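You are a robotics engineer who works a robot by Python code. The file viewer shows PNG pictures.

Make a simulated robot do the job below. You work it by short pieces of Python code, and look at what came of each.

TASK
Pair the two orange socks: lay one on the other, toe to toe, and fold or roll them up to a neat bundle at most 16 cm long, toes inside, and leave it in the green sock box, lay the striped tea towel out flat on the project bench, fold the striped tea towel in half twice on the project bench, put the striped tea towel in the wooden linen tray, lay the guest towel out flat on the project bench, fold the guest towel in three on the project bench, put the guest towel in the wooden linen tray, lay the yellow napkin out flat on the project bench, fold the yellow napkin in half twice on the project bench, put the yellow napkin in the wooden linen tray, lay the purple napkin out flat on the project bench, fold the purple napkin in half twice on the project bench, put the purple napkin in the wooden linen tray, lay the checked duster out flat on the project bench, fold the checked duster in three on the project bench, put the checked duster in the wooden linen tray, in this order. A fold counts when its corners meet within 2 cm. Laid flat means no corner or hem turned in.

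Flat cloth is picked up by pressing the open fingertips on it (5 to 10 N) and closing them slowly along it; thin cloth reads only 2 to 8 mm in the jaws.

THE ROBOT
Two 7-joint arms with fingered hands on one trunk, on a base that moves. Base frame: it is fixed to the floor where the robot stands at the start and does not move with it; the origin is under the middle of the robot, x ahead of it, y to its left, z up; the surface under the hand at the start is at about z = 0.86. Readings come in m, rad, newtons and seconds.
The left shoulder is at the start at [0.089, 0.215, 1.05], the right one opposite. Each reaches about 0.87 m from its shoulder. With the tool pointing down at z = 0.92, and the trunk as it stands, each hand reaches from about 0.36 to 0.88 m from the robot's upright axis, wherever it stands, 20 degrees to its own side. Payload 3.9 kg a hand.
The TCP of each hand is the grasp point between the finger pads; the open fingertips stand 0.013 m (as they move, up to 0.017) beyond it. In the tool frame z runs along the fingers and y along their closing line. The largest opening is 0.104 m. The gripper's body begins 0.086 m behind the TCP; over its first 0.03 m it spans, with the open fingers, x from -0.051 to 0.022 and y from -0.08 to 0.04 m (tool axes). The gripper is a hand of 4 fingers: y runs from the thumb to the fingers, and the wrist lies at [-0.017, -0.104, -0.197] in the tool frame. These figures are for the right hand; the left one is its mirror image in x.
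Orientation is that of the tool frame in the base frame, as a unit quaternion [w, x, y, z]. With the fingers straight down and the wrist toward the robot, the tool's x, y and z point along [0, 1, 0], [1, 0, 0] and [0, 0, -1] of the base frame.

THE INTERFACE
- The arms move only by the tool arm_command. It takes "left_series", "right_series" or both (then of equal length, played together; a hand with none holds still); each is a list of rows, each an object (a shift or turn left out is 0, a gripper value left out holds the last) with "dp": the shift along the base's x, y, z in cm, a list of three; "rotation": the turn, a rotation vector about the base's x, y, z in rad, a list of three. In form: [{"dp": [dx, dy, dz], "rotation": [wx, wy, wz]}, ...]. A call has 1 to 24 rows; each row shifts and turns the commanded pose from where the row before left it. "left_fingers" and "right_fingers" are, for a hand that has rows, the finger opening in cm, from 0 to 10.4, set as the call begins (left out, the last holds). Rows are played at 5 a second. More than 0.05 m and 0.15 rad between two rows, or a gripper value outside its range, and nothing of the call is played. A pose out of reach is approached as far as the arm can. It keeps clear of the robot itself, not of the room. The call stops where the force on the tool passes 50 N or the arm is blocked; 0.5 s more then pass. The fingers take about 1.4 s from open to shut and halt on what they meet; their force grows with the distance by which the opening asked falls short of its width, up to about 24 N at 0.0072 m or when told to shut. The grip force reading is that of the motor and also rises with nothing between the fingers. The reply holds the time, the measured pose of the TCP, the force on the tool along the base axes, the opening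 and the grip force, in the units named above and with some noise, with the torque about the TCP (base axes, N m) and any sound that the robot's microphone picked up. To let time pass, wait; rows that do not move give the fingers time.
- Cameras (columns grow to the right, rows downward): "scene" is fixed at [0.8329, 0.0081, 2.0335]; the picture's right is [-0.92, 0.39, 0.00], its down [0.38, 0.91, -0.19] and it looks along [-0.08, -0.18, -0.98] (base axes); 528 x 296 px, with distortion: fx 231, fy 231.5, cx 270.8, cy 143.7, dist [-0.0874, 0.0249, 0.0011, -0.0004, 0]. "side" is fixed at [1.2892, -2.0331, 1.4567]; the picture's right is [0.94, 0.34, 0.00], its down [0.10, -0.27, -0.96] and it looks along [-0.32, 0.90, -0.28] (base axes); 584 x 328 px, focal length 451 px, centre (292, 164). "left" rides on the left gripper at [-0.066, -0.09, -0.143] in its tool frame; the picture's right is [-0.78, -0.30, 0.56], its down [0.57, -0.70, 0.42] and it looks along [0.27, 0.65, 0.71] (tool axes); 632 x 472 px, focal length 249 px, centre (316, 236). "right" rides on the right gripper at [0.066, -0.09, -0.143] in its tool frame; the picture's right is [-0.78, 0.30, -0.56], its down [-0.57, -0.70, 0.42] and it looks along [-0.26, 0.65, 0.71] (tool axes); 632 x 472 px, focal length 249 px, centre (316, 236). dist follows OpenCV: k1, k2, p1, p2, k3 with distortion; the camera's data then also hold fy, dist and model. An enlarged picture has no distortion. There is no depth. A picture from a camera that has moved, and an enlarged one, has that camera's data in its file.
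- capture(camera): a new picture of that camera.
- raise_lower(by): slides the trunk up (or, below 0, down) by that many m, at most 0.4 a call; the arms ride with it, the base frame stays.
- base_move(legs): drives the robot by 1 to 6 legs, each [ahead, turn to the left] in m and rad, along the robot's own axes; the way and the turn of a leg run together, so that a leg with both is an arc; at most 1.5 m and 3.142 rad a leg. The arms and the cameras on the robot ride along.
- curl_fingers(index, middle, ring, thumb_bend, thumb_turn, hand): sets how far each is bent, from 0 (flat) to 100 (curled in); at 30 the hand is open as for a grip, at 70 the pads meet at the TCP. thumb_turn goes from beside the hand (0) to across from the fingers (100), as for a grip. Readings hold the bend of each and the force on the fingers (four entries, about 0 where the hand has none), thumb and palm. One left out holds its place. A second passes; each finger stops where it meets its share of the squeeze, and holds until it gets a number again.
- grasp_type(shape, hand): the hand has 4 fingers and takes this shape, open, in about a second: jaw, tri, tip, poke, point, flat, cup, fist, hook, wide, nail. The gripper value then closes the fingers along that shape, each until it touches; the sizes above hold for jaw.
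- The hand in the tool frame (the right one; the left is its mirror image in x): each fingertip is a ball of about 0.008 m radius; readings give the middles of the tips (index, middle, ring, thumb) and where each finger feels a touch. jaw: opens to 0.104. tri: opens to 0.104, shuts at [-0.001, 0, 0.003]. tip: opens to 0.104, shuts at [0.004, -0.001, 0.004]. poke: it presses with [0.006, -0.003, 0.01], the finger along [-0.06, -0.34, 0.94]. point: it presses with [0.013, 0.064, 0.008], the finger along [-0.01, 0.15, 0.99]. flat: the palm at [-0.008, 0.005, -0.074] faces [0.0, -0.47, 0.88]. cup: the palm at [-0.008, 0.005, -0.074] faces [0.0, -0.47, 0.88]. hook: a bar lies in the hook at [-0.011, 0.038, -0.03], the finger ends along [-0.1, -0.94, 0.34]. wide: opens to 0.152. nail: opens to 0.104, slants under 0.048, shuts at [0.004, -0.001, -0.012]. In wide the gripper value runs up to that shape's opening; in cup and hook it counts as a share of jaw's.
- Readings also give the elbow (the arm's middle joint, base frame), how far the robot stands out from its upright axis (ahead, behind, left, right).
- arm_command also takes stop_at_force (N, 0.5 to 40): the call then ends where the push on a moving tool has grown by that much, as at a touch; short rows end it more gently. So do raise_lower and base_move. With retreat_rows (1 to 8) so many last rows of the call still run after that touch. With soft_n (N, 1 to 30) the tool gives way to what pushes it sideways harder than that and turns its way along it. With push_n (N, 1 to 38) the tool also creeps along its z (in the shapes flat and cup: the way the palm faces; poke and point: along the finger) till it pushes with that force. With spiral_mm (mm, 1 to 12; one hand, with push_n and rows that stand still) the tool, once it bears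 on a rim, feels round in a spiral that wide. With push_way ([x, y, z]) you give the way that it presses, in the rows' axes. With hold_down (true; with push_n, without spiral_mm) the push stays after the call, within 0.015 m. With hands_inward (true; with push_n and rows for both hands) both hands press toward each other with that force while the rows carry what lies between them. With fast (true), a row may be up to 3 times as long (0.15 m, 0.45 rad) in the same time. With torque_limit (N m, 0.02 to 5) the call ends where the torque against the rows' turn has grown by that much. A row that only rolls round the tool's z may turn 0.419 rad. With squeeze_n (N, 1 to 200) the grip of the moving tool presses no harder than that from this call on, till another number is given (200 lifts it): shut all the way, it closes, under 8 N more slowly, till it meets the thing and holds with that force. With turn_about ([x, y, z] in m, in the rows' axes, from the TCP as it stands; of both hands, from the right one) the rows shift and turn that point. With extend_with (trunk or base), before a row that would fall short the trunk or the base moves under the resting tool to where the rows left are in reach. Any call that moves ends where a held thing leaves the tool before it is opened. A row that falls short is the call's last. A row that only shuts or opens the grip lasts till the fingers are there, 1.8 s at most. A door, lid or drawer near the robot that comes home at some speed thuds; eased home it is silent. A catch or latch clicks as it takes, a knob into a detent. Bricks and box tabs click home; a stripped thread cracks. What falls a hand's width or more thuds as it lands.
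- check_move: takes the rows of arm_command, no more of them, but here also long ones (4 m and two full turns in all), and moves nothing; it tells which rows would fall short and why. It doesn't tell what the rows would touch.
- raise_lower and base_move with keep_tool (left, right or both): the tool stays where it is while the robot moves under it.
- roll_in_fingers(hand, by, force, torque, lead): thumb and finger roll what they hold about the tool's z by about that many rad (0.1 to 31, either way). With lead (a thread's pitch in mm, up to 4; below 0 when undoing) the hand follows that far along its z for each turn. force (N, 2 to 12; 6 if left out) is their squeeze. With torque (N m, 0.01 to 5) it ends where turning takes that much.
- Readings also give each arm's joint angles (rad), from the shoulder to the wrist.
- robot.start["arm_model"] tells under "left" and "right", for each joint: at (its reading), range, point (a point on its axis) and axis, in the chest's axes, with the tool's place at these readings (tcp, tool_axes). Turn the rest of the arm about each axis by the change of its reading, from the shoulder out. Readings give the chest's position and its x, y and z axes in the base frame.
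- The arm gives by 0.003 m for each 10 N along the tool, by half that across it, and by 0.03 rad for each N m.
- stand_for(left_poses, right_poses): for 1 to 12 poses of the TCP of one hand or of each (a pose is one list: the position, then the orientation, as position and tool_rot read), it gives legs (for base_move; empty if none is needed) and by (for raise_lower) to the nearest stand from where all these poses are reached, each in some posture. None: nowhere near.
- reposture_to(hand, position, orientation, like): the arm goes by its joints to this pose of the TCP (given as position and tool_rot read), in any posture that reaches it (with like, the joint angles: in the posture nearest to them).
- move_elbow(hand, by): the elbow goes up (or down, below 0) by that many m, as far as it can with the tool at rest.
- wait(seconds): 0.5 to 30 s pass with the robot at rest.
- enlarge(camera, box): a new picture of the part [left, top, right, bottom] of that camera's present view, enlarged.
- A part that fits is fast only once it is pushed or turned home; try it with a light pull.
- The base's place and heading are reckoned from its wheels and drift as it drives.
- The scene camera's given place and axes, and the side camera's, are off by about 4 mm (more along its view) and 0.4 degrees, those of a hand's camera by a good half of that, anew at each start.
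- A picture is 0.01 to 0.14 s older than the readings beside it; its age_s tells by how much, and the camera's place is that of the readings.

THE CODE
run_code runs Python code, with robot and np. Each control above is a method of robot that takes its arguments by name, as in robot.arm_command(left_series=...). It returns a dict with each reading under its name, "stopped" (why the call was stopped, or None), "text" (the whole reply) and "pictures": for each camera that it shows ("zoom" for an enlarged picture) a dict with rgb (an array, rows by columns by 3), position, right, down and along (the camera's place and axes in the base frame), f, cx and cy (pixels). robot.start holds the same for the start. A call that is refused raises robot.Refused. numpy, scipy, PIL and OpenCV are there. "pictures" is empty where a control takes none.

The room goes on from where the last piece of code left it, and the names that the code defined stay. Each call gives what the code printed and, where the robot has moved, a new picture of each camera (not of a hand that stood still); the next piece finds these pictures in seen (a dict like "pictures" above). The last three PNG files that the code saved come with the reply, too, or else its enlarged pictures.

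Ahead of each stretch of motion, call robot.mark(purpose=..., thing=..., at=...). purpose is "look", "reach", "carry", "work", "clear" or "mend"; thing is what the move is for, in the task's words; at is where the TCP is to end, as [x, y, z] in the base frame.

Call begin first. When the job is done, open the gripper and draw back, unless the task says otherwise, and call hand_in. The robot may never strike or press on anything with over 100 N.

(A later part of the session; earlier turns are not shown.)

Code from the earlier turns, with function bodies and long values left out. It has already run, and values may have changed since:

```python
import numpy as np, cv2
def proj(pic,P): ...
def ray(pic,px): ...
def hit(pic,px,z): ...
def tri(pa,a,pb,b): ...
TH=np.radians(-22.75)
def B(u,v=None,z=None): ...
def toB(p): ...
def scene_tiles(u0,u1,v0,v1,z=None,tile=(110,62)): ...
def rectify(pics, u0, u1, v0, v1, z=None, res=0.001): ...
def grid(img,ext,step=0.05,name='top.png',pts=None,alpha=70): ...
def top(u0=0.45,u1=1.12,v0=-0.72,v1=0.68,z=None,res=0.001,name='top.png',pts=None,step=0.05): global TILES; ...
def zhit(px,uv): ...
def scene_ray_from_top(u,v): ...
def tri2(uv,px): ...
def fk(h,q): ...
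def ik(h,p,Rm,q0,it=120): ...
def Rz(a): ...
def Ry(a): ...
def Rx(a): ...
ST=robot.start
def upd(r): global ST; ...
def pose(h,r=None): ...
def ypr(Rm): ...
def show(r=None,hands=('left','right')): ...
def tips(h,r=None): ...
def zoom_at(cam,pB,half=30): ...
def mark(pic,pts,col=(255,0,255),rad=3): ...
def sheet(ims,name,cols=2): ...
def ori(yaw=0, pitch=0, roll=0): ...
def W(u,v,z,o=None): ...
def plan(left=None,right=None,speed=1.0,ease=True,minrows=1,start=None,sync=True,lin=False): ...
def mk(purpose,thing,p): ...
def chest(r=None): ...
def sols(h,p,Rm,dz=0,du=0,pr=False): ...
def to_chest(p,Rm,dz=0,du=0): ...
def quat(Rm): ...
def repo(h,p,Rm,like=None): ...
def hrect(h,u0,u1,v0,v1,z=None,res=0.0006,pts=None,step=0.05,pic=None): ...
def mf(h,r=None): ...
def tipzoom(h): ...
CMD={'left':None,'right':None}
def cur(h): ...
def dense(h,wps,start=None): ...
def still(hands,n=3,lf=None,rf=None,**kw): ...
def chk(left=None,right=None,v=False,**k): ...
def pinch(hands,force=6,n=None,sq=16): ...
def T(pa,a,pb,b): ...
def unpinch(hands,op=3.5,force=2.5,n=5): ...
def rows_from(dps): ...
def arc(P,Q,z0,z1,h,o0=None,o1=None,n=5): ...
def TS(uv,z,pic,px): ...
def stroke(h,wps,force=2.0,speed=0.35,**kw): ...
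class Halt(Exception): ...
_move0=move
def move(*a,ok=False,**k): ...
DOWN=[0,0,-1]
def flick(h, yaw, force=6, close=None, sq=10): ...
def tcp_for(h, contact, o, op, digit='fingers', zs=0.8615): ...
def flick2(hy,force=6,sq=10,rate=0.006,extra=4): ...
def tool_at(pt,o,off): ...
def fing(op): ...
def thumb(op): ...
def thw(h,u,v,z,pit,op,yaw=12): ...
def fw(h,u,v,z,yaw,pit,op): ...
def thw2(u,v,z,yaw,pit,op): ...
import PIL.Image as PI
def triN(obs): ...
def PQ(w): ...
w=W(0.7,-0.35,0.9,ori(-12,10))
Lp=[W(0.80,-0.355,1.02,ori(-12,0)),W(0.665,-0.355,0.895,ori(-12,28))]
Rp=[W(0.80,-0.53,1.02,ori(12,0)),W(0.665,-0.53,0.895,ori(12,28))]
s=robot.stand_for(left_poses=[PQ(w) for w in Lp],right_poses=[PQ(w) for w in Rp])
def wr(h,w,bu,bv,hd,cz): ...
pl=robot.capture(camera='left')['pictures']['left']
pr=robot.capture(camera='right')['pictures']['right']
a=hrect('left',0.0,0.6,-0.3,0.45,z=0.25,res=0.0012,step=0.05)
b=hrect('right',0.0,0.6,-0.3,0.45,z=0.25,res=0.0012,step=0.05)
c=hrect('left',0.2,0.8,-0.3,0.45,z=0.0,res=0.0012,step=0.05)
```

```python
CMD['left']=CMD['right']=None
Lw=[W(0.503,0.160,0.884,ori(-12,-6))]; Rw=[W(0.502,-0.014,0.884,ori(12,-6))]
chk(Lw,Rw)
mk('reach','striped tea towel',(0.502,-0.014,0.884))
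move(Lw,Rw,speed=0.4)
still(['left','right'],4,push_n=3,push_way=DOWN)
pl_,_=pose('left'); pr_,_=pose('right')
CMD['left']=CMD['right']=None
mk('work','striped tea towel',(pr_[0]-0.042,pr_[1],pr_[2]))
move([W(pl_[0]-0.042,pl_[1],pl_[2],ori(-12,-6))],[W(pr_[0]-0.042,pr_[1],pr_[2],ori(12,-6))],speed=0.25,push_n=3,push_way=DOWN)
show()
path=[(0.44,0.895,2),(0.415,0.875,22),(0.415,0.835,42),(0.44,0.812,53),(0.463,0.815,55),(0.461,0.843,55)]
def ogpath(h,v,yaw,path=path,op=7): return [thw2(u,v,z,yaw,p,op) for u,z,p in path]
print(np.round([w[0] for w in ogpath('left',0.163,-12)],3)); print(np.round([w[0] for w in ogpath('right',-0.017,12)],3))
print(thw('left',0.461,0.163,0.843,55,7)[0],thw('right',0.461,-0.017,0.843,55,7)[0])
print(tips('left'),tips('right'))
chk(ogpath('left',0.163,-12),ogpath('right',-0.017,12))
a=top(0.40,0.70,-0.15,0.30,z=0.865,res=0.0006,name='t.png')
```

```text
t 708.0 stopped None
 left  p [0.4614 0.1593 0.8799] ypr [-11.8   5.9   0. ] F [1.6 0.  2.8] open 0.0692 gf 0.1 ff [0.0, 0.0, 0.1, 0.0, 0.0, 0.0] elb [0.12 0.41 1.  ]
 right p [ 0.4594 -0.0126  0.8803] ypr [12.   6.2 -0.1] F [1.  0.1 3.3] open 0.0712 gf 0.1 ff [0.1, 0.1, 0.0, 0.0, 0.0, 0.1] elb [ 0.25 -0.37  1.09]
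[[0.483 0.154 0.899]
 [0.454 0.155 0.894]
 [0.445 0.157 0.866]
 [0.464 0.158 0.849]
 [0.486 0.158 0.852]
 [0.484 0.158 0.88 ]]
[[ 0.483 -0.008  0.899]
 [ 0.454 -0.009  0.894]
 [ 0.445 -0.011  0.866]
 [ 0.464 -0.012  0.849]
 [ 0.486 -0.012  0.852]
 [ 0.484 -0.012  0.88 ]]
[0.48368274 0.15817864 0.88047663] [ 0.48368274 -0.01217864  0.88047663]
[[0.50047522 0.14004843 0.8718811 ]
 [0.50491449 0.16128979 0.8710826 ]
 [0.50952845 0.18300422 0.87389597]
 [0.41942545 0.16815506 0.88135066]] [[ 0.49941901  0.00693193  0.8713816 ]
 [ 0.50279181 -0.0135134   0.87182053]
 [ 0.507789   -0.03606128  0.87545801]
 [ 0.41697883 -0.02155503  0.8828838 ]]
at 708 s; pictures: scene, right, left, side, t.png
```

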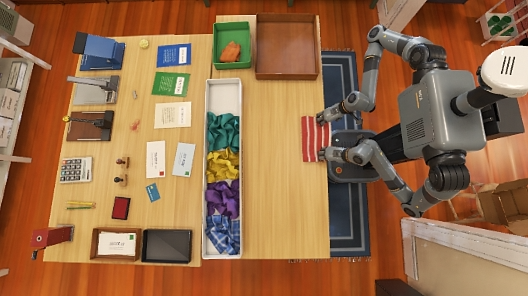

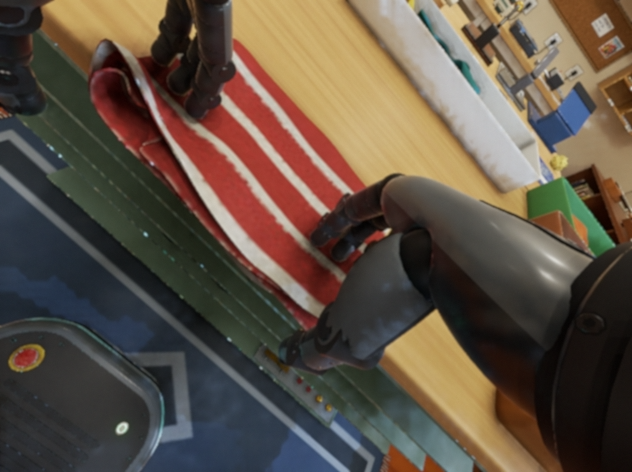

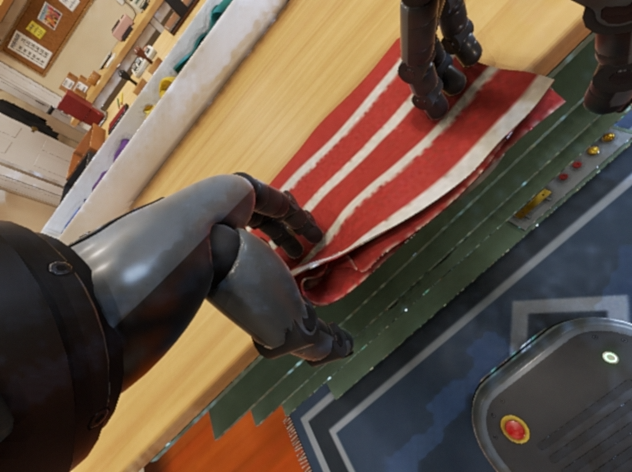

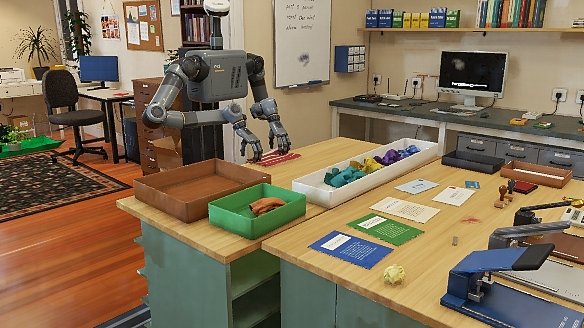

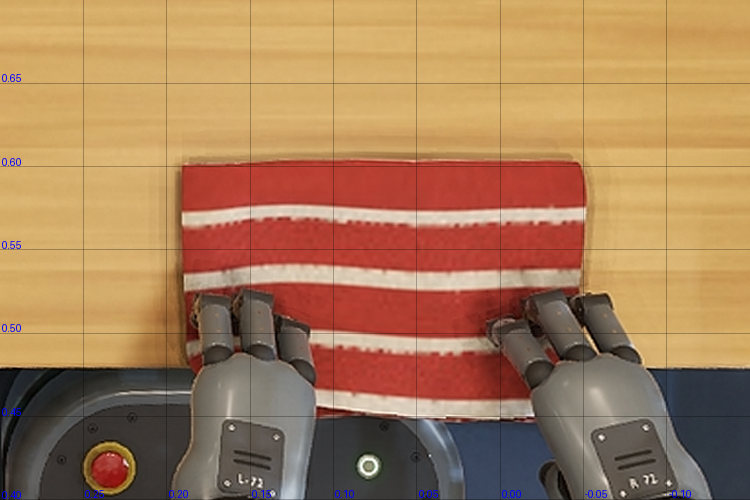

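```python
def oggrip(vL,vR,name,yL=-12,yR=12,du=0.0):
    CMD['left']=CMD['right']=None
    Lw=ogpath('left',vL,yL) if vL is not None else None; Rw=ogpath('right',vR,yR) if vR is not None else None
    mk('reach',name,(Rw or Lw)[-1][0])
    move(Lw,Rw,speed=0.6,lf=7 if Lw else None,rf=7 if Rw else None)
    g=lambda v,y,u,z,op: None if v is None else [thw2(u,v,z,y,55,op)]
    move(g(vL,yL,0.464,0.858,3.5),g(vR,yR,0.464,0.858,3.5),lf=3.5 if Lw else None,rf=3.5 if Rw else None,minrows=2)
    move(g(vL,yL,0.472,0.871,0),g(vR,yR,0.472,0.871,0),lf=0 if Lw else None,rf=0 if Rw else None,minrows=2,hold=2,squeeze_n=18)
oggrip(0.163,-0.017,'striped tea towel')
show()
zs=zoom_at('side',(0.50,0.05,0.868),25)
sheet([PI.fromarray(zs['rgb'])],'z.png')
```

```text
t 714.8 stopped None
 left  p [0.4734 0.1613 0.8782] ypr [-11.4 -55.   -0.6] F [-3.2 -0.2 -0.7] open 0.0024 gf 5.0 ff [0.0, 0.1, 0.1, 0.1, 4.0, 0.0] elb [0.05 0.46 1.04]
 right p [ 0.4745 -0.0173  0.8796] ypr [ 12.4 -54.8  -0.1] F [-2.4  0.9 -1.6] open 0.0178 gf 4.9 ff [0.0, 0.0, 0.1, 0.1, 2.6, 0.0] elb [ 0.17 -0.36  1.07]
at 715 s; pictures: scene, right, left, side, z.png
```

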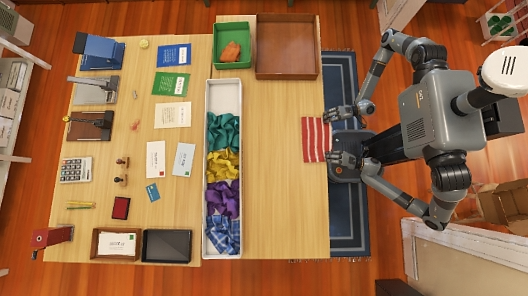

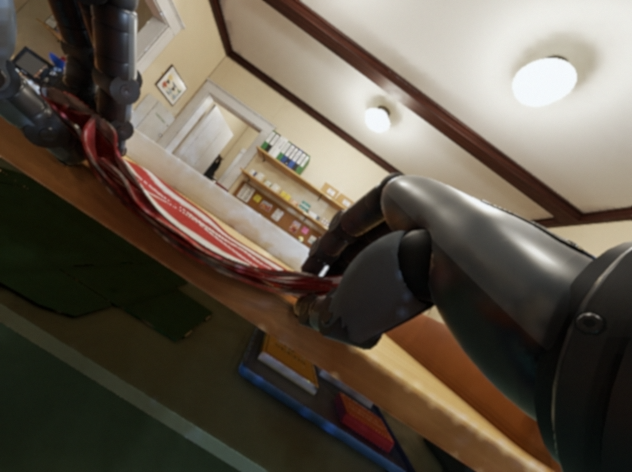

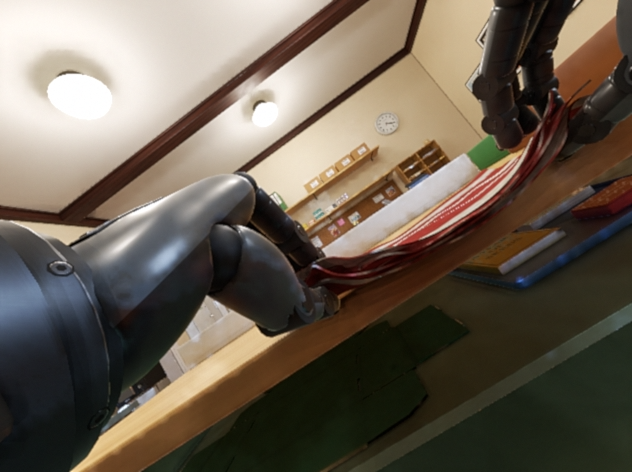

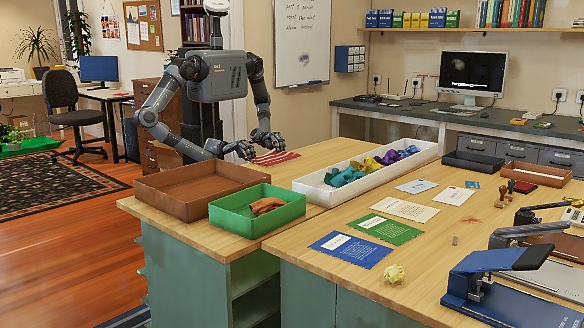

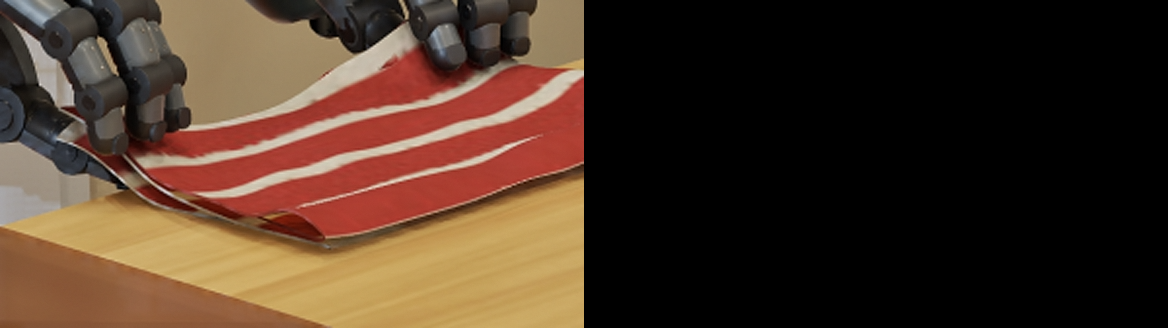

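```python
print(tips('left'),tips('right'))
CMD['left']=CMD['right']=None
mk('carry','striped tea towel',(0.472,-0.017,0.887))
move([W(0.472,0.161,0.886,ori(-12,55))],[W(0.472,-0.017,0.887,ori(12,55))],speed=0.3,minrows=2,hold=3,lf=0,rf=0)
show()
zs=zoom_at('side',(0.48,-0.01,0.875),14)
zl=robot.enlarge(camera='left',box=[470,60,630,180])['pictures']['zoom']
sheet([PI.fromarray(zs['rgb']),PI.fromarray(zl['rgb'])],'z.png')
```

```text
[[0.47715301 0.15420958 0.87698025]
 [0.47954072 0.17149904 0.87859992]
 [0.48039486 0.19021721 0.87695354]
 [0.46604895 0.16188739 0.86284021]] [[ 0.48169069 -0.0075871   0.88726048]
 [ 0.48762287 -0.0261466   0.88989757]
 [ 0.48694293 -0.04543491  0.88887831]
 [ 0.46732118 -0.01903444  0.86511696]]
t 716.9 stopped None
 left  p [0.4756 0.1605 0.8848] ypr [-11.8 -54.9   0.4] F [ 0.5 -0.9  0.9] open 0.0 gf 8.4 ff [0.0, 0.0, 0.0, 0.0, 0.0, 0.0] elb [0.05 0.46 1.05]
 right p [ 0.4718 -0.0164  0.8859] ypr [ 11.8 -55.1  -0.1] F [ 0.1 -0.6 -0.4] open 0.0067 gf 14.7 ff [0.0, 0.0, 0.1, 0.0, 0.0, 0.0] elb [ 0.17 -0.37  1.07]
at 717 s; pictures: scene, right, left, side, z.png
```

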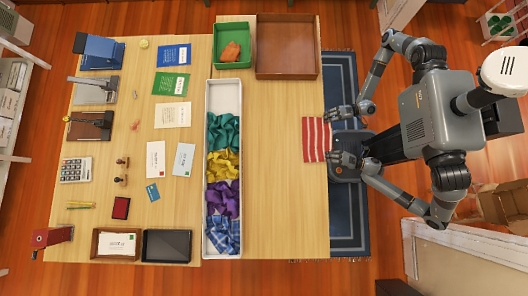

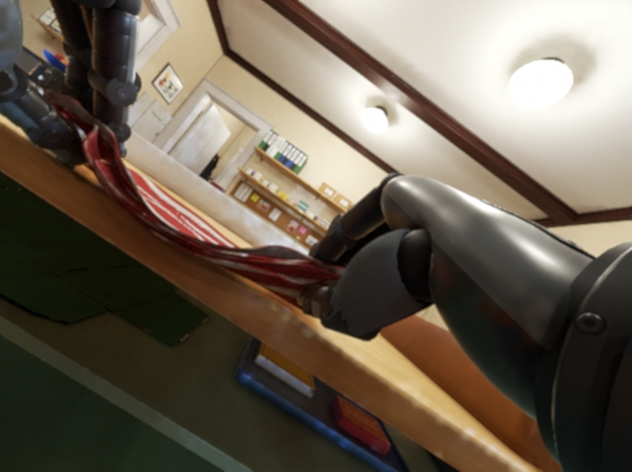

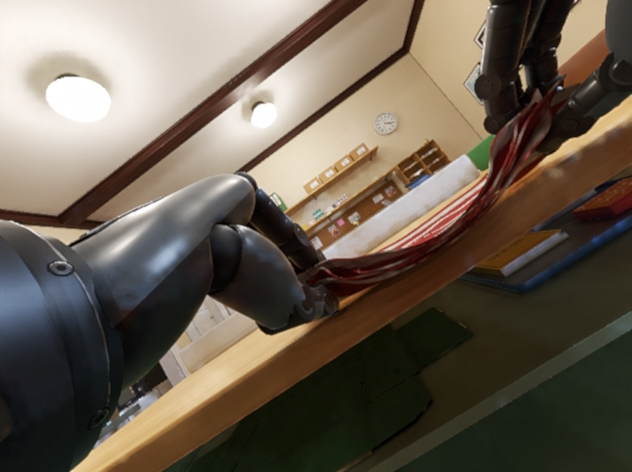

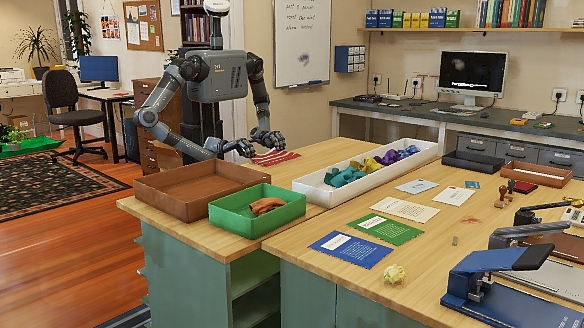

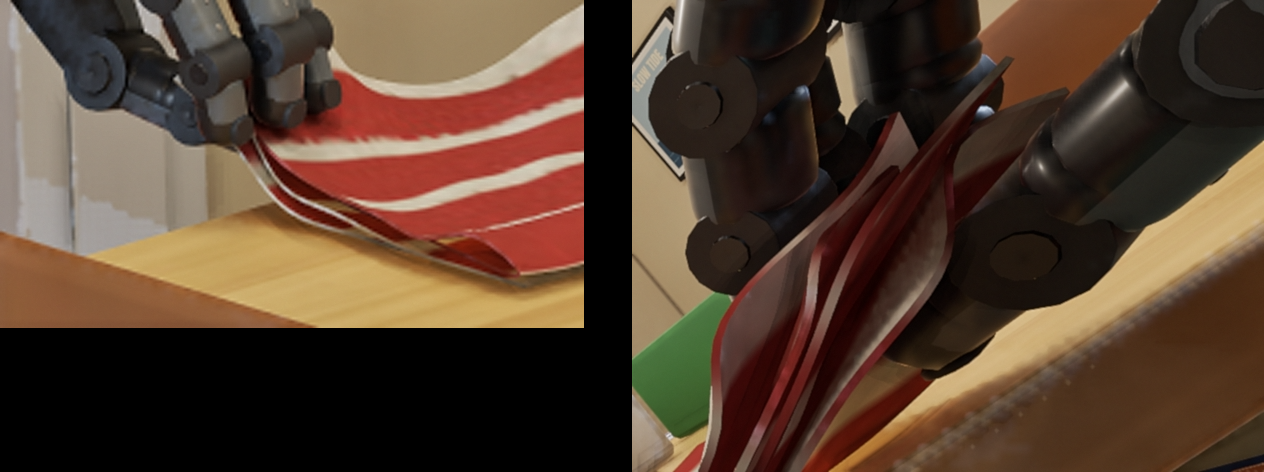

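```python
pe=[(0.49,0.92,48),(0.535,0.975,34),(0.585,1.03,22),(0.60,1.10,15)]
Lw=[W(u,0.161,z,ori(-12,p)) for u,z,p in pe]; Rw=[W(u,-0.017,z,ori(12,p)) for u,z,p in pe]
chk(Lw,Rw)
mk('carry','striped tea towel',(0.60,-0.017,1.10))
move(Lw,Rw,speed=0.5)
show()
zs=zoom_at('side',(0.60,0.07,1.04),35)
sheet([PI.fromarray(zs['rgb'])],'z.png')
```

```text
t 719.9 stopped None
 left  p [0.5974 0.1613 1.1011] ypr [-12.2 -14.9  -0.3] F [-0.2 -1.1  0.9] open 0.0 gf 7.7 ff [0.1, 0.0, 0.0, 0.1, 0.0, 0.0] elb [0.28 0.39 1.02]
 right p [ 0.5991 -0.0183  1.0995] ypr [ 11.9 -15.3   0.1] F [-0.1  0.5 -1. ] open 0.0015 gf 17.8 ff [0.1, 0.0, 0.0, 0.0, 0.0, 0.0] elb [ 0.32 -0.38  1.16]
at 720 s; pictures: scene, right, left, side, z.png
```

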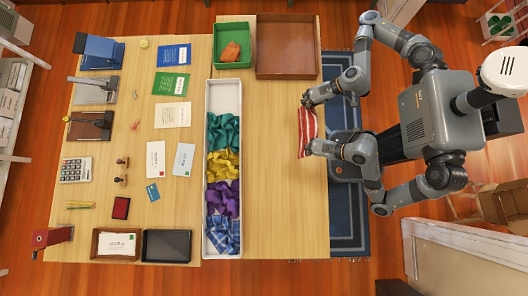

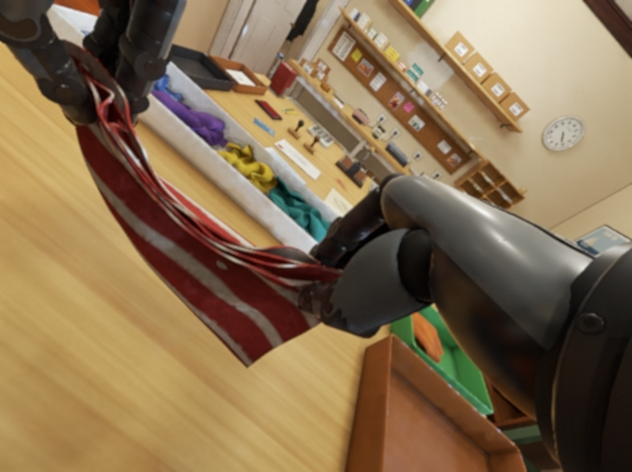

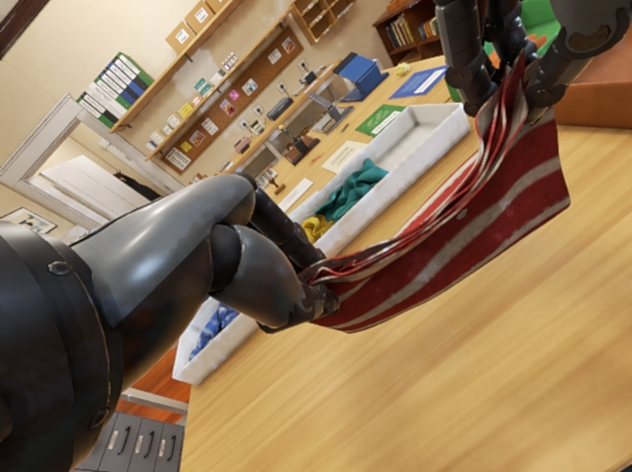

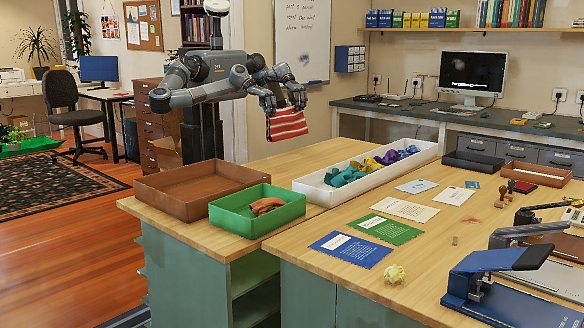

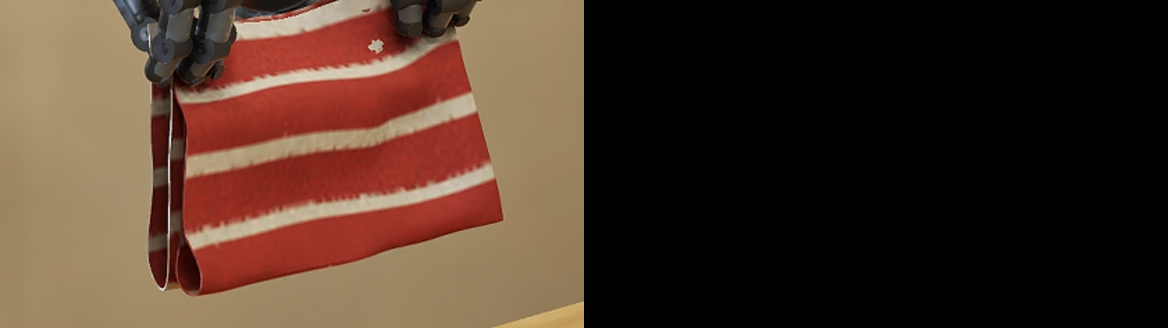

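```python
def basepose():
    x,y,h=ST['robot x, y, heading']; b=toB(np.array([x,y,0.])); return b[0],b[1],np.degrees(h-TH)
def legs_to(u,v,hd,back=False):
    bu,bv,bh=basepose(); d=np.array([u-bu,v-bv]); L=float(np.linalg.norm(d)); a=np.degrees(np.arctan2(d[1],d[0]))
    wrap=lambda x:(x+180)%360-180
    if back: a=wrap(a+180); L=-L
    lg=[[0.0,float(np.radians(wrap(a-bh)))],[L,0.0],[0.0,float(np.radians(wrap(hd-a)))]]
    return [l for l in lg if abs(l[0])+abs(l[1])>0.004]
def drive(legs,**k):
    r=robot.base_move(legs=legs,**k); upd(r); CMD['left']=CMD['right']=None
    print('base',np.round(basepose(),3),r['stopped']); return r
lg=legs_to(0.15,-0.14,-25); print(lg)
mk('carry','striped tea towel',(0.57,-0.43,1.10))
drive(lg)
show()
a=top(0.30,0.92,-0.70,-0.05,z=0.865,res=0.0009,name='t.png')
```

```text
[[0.0, -1.3006907164512984], [0.22024177111341003, 0.0], [0.0, 0.8662959986240057]]
base [  0.146  -0.135 -24.977] None
t 728.0 stopped None
 left  p [ 0.6431 -0.2707  1.1007] ypr [-37.5 -15.   -0.3] F [-0.2 -0.7  0. ] open 0.0 gf 8.3 ff [0.1, 0.0, 0.0, 0.0, 0.0, 0.1] elb [0.45 0.07 1.02]
 right p [ 0.5688 -0.4315  1.0985] ypr [-13.3 -15.    0.1] F [ 1.5  0.8 -0.3] open 0.0014 gf 18.1 ff [0.0, 0.0, 0.0, 0.0, 0.1, 0.0] elb [ 0.16 -0.64  1.16]
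at 728 s; pictures: scene, right, left, side, t.png
```

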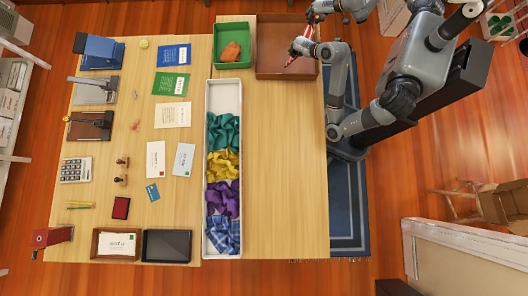

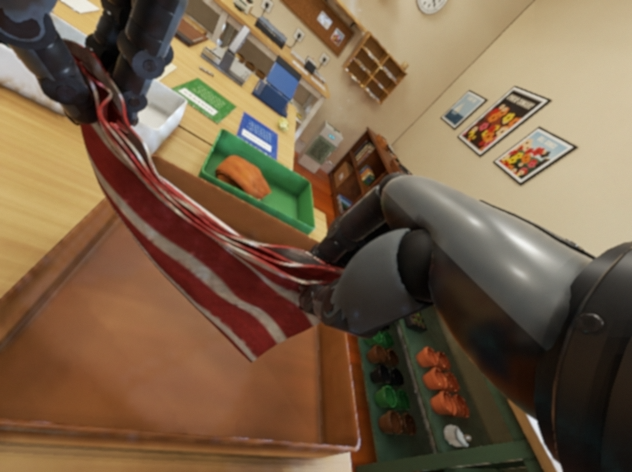

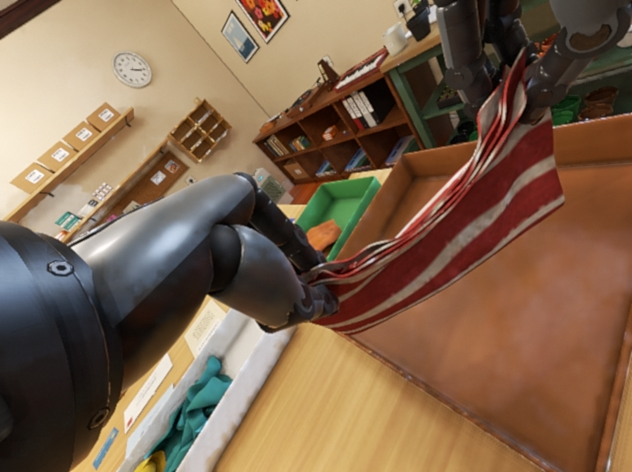

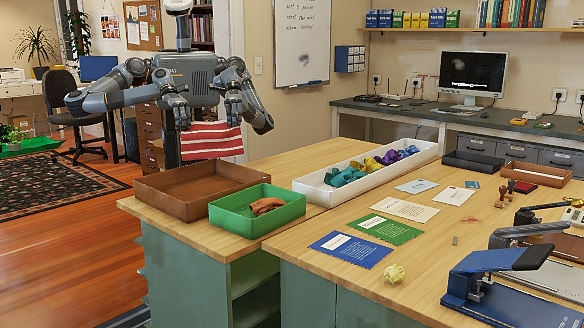

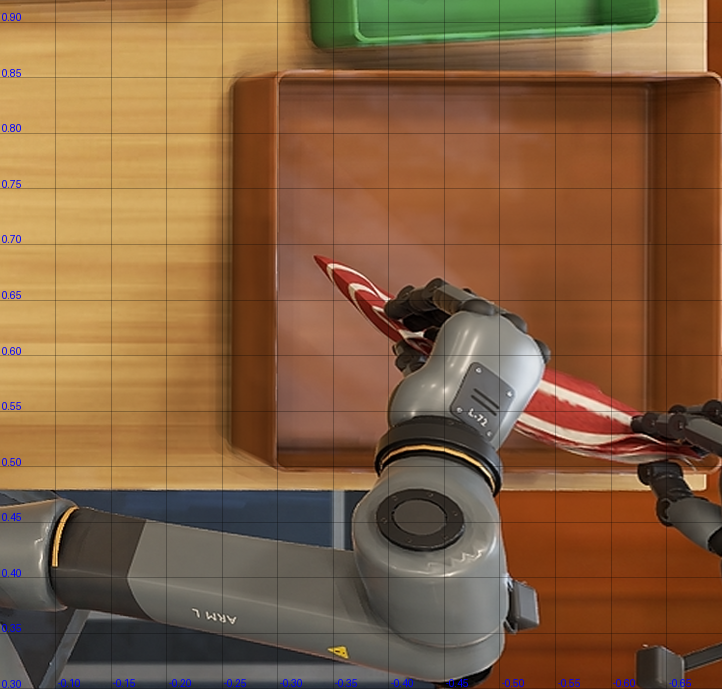

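```python
def pair(u,v,z,pit,half,yaw=0,ty=12):
    c,s=np.cos(np.radians(yaw)),np.sin(np.radians(yaw))
    return W(u-half*s,v+half*c,z,ori(yaw-ty,pit)),W(u+half*s,v-half*c,z,ori(yaw+ty,pit))
def pairs(lst,half,ty=12):
    a=[pair(*x[:4],half,x[4] if len(x)>4 else 0,ty) for x in lst]; return [x[0] for x in a],[x[1] for x in a]
go=[(0.70,-0.41,1.09,14,-12),(0.79,-0.44,1.03,10,0)]
lay=[(0.795,-0.44,1.00,10),(0.78,-0.44,0.985,13),(0.74,-0.44,0.955,18),(0.70,-0.44,0.92,22),(0.672,-0.44,0.894,23)]
Lw,Rw=pairs(go+lay,0.091); chk(Lw,Rw)
a=hrect('right',0.45,0.92,-0.70,-0.2,z=0.942,res=0.0009,step=0.05); b=hrect('left',0.45,0.92,-0.70,-0.2,z=0.942,res=0.0009,step=0.05)
sheet([a,b],'z.png')
```

```text
at 728 s; pictures: scene, side, z.png
```

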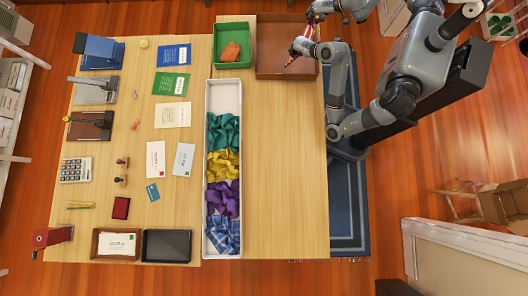

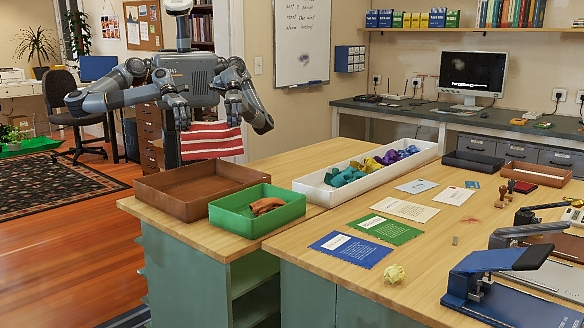

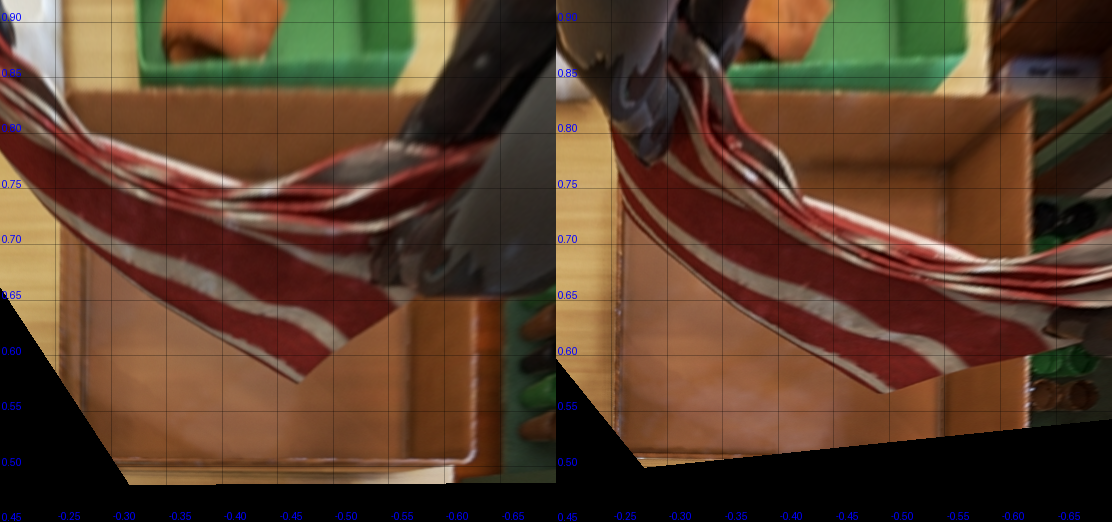

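```python
du=-0.012
Lw,Rw=pairs([(x[0]+du,)+tuple(x[1:]) for x in go],0.091)
mk('carry','striped tea towel',(0.66,-0.53,0.894))
move(Lw,Rw,speed=0.5)
zs=zoom_at('side',(0.78,-0.44,0.96),45)
Lw,Rw=pairs([(x[0]+du,)+tuple(x[1:]) for x in lay],0.091)
move(Lw,Rw,speed=0.35)
show()
zs2=zoom_at('scene',(0.72,-0.44,0.88),45)
sheet([PI.fromarray(zs['rgb']),PI.fromarray(zs2['rgb'])],'z.png')
```

```text
t 734.8 stopped None
 left  p [ 0.6598 -0.3492  0.8932] ypr [-11.9 -22.7   0.3] F [-0.  -2.1  1. ] open 0.0 gf 15.0 ff [0.0, 0.0, 0.2, 0.0, 0.0, 0.1] elb [0.41 0.04 1.  ]
 right p [ 0.66   -0.5324  0.8958] ypr [ 11.6 -23.   -0.1] F [ 0.   1.5 -0.2] open 0.0014 gf 18.3 ff [0.0, 0.0, 0.0, 0.1, 0.0, 0.0] elb [ 0.15 -0.6   1.09]
at 735 s; pictures: scene, right, left, side, z.png
```

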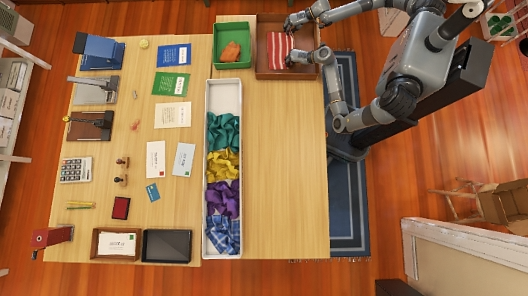

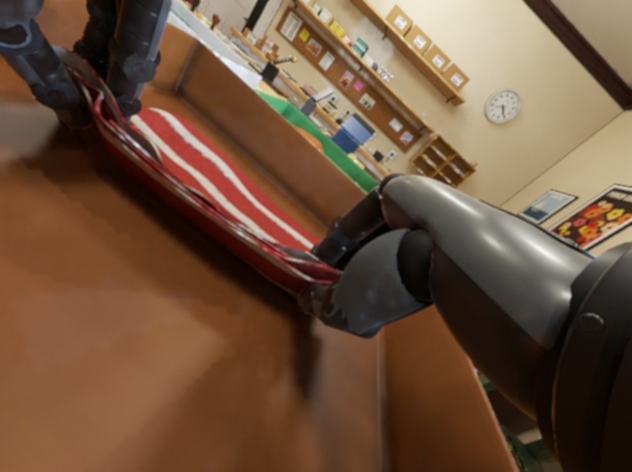

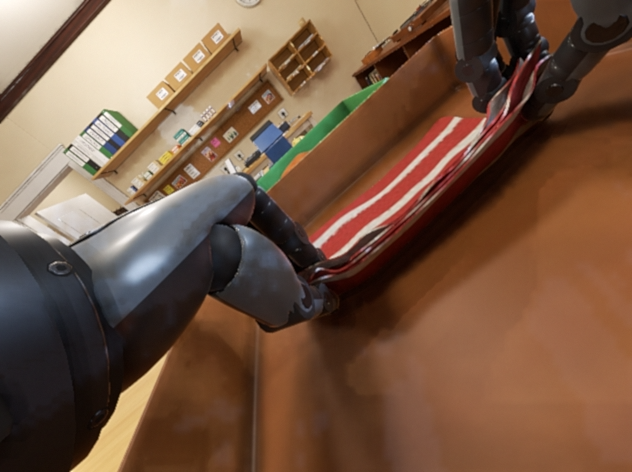

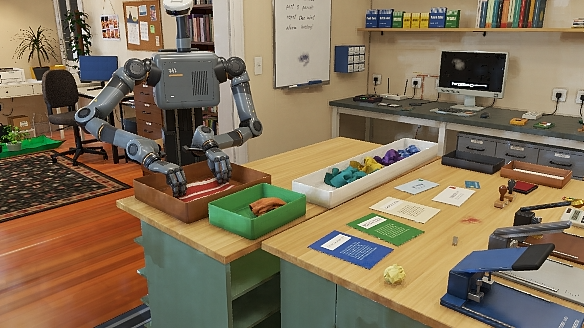

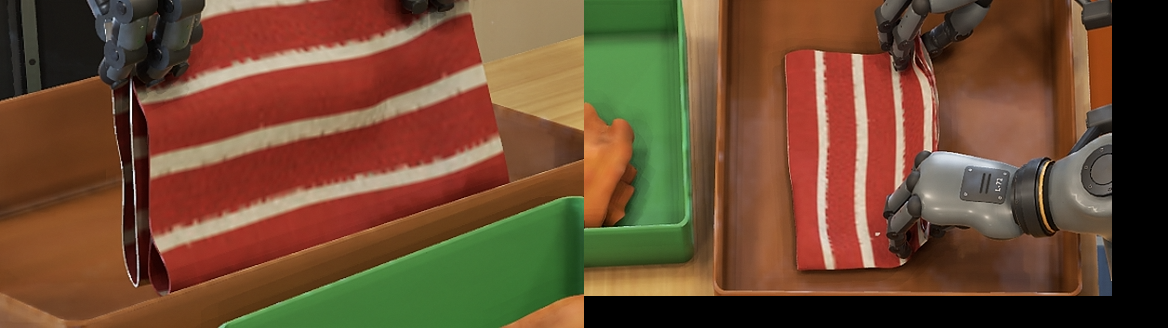

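```python
mk('clear','striped tea towel',(0.62,-0.53,1.03))
Lw,Rw=pairs([(0.657,-0.44,0.892,23)],0.091); move(Lw,Rw,lf=2.4,rf=2.4,minrows=3)
Lw,Rw=pairs([(0.638,-0.44,0.894,20),(0.622,-0.44,0.91,14),(0.62,-0.44,0.96,8),(0.60,-0.43,1.03,5)],0.091); move(Lw,Rw,speed=0.45)
show()
zs=zoom_at('side',(0.70,-0.50,0.88),25)
zs2=zoom_at('scene',(0.72,-0.44,0.88),35)
a=hrect('right',0.6,0.85,-0.62,-0.28,z=0.872,res=0.0006,step=0.05); b=hrect('left',0.6,0.85,-0.62,-0.28,z=0.872,res=0.0006,step=0.05)
sheet([PI.fromarray(zs['rgb']),PI.fromarray(zs2['rgb']),a,b],'z.png')
```

```text
t 739.2 stopped None
 left  p [ 0.5992 -0.3377  1.032 ] ypr [-12.2  -4.7   0.5] F [-0.   0.3  0.6] open 0.0251 gf 0.0 ff [0.0, 0.0, 0.0, 0.0, 0.0, 0.0] elb [ 0.45 -0.01  1.02]
 right p [ 0.5991 -0.5197  1.032 ] ypr [12.  -4.9 -0. ] F [ 0.3 -0.8 -0.4] open 0.0245 gf 0.1 ff [0.0, 0.1, 0.1, 0.0, 0.0, 0.0] elb [ 0.14 -0.65  1.2 ]
at 739 s; pictures: scene, right, left, side, z.png
```

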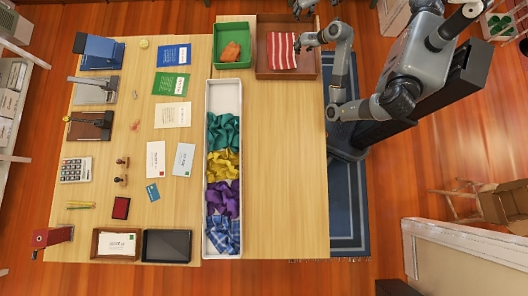

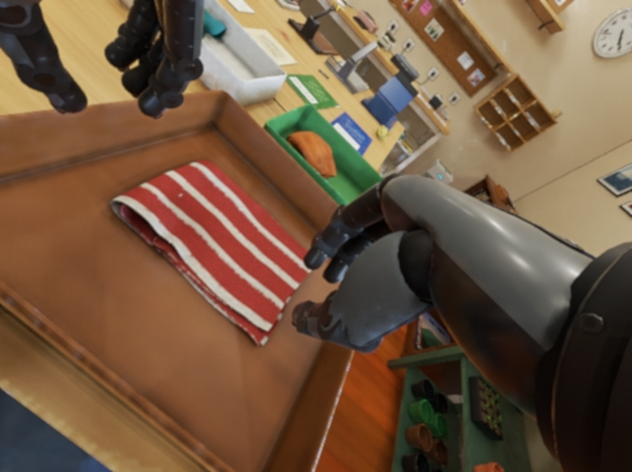

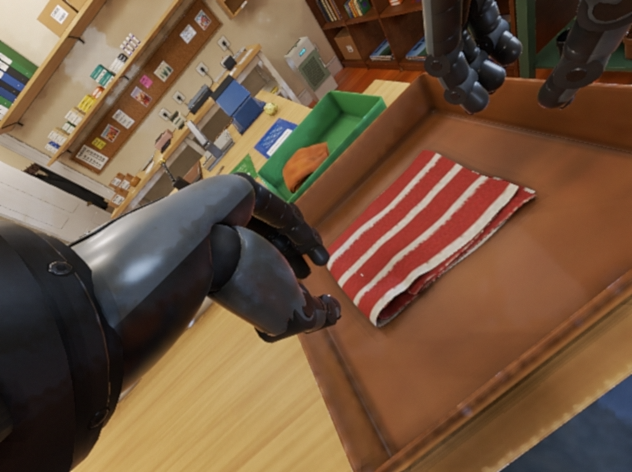

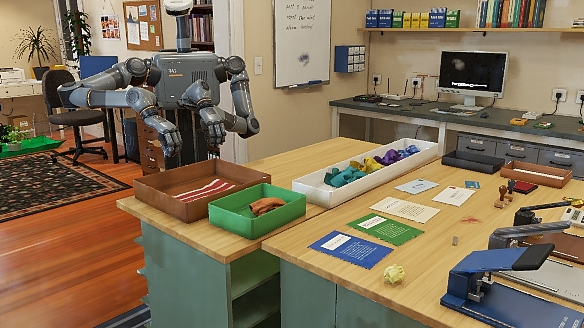

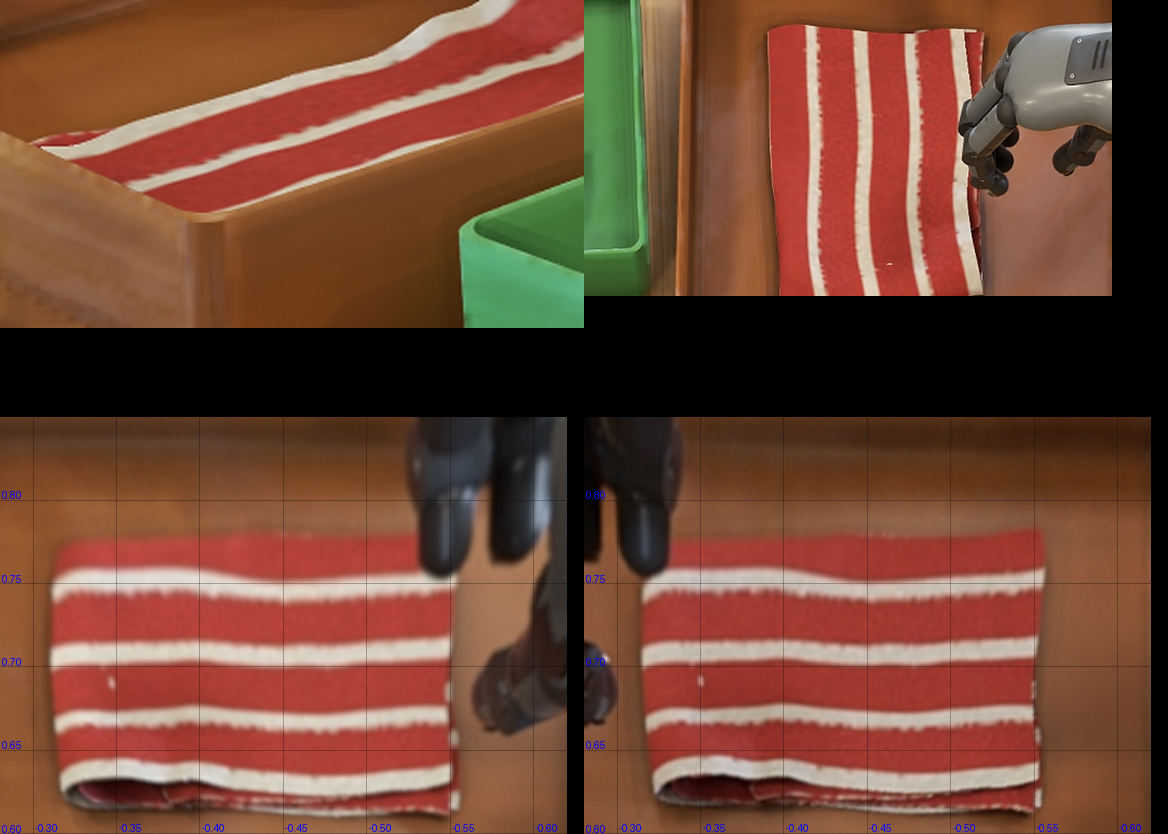

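```python
zr=robot.enlarge(camera='right',box=[235,318,285,355])['pictures']['zoom']
zl=robot.enlarge(camera='left',box=[500,175,550,212])['pictures']['zoom']
sheet([PI.fromarray(zr['rgb']),PI.fromarray(zl['rgb'])],'z.png')
a=top(0.86,1.14,-0.15,0.25,z=0.90,res=0.0004,name='t.png',step=0.02)
zs=zoom_at('side',(1.0,0.05,0.90),28)
PI.fromarray(zs['rgb']).resize((1168,656),PI.BICUBIC).save('s.png')
```

```text
at 739 s; pictures: z.png, t.png, s.png
```

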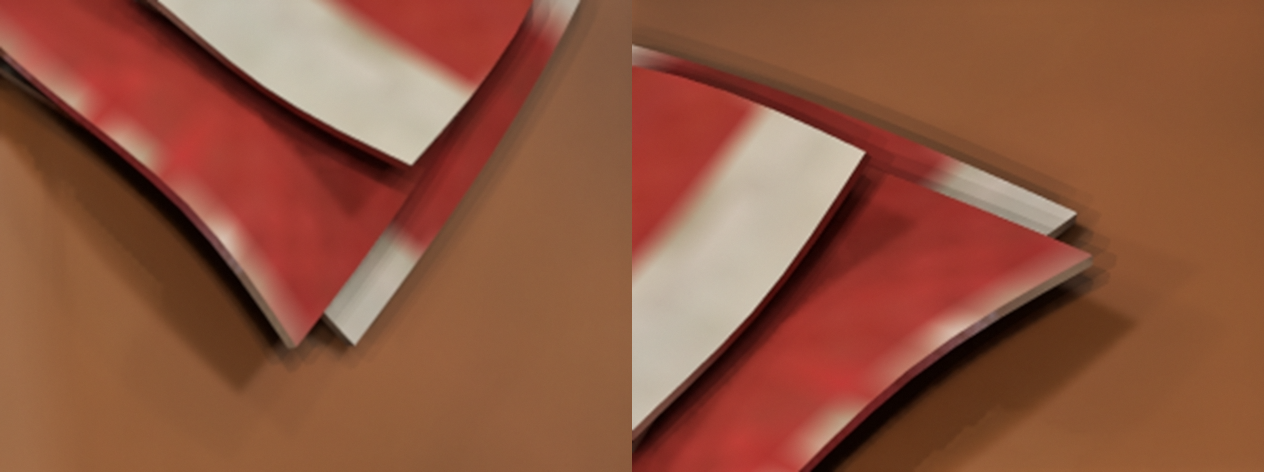

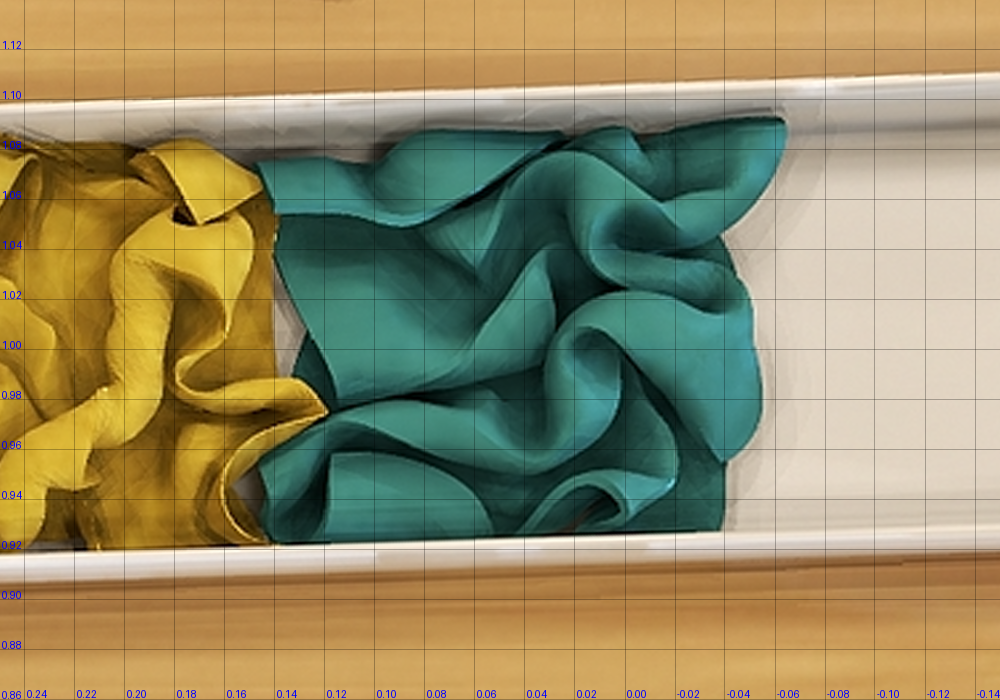

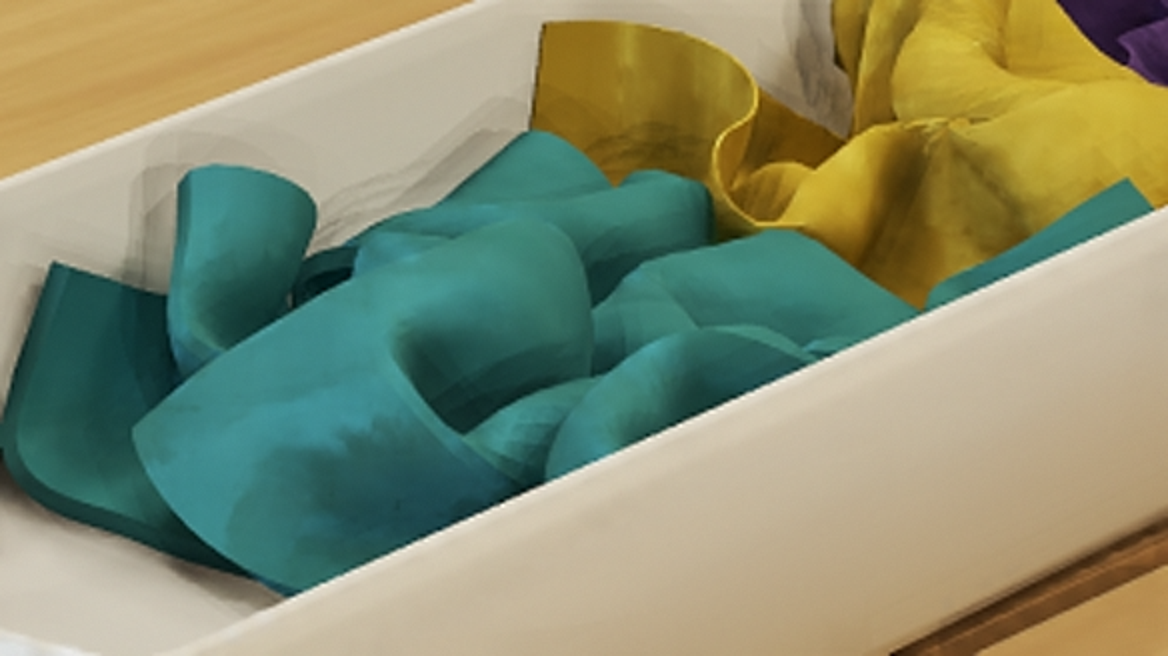

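```python
c1=triN([(zr,(413,163)),(zl,(866-632,152))]); c3=triN([(zr,(292,346)),(zl,(1090-632,257))]); c4=triN([(zr,(355,344)),(zl,(1076-632,214))])
print(c1,c3,c4, np.linalg.norm(c1-c3),np.linalg.norm(c1-c4),np.linalg.norm(c3-c4))
zc=zoom_at('scene',(1.0,0.04,0.90),36)
PI.fromarray(zc['rgb']).resize((1056,592),PI.BICUBIC).save('s.png')
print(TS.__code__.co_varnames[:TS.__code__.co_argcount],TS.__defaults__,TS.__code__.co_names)
```

```text
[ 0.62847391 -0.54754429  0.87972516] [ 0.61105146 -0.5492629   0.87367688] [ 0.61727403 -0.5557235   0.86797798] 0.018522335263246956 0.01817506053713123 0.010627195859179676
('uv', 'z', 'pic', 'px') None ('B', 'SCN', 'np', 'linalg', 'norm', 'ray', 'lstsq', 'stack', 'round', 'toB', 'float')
at 739 s; pictures: s.png
```

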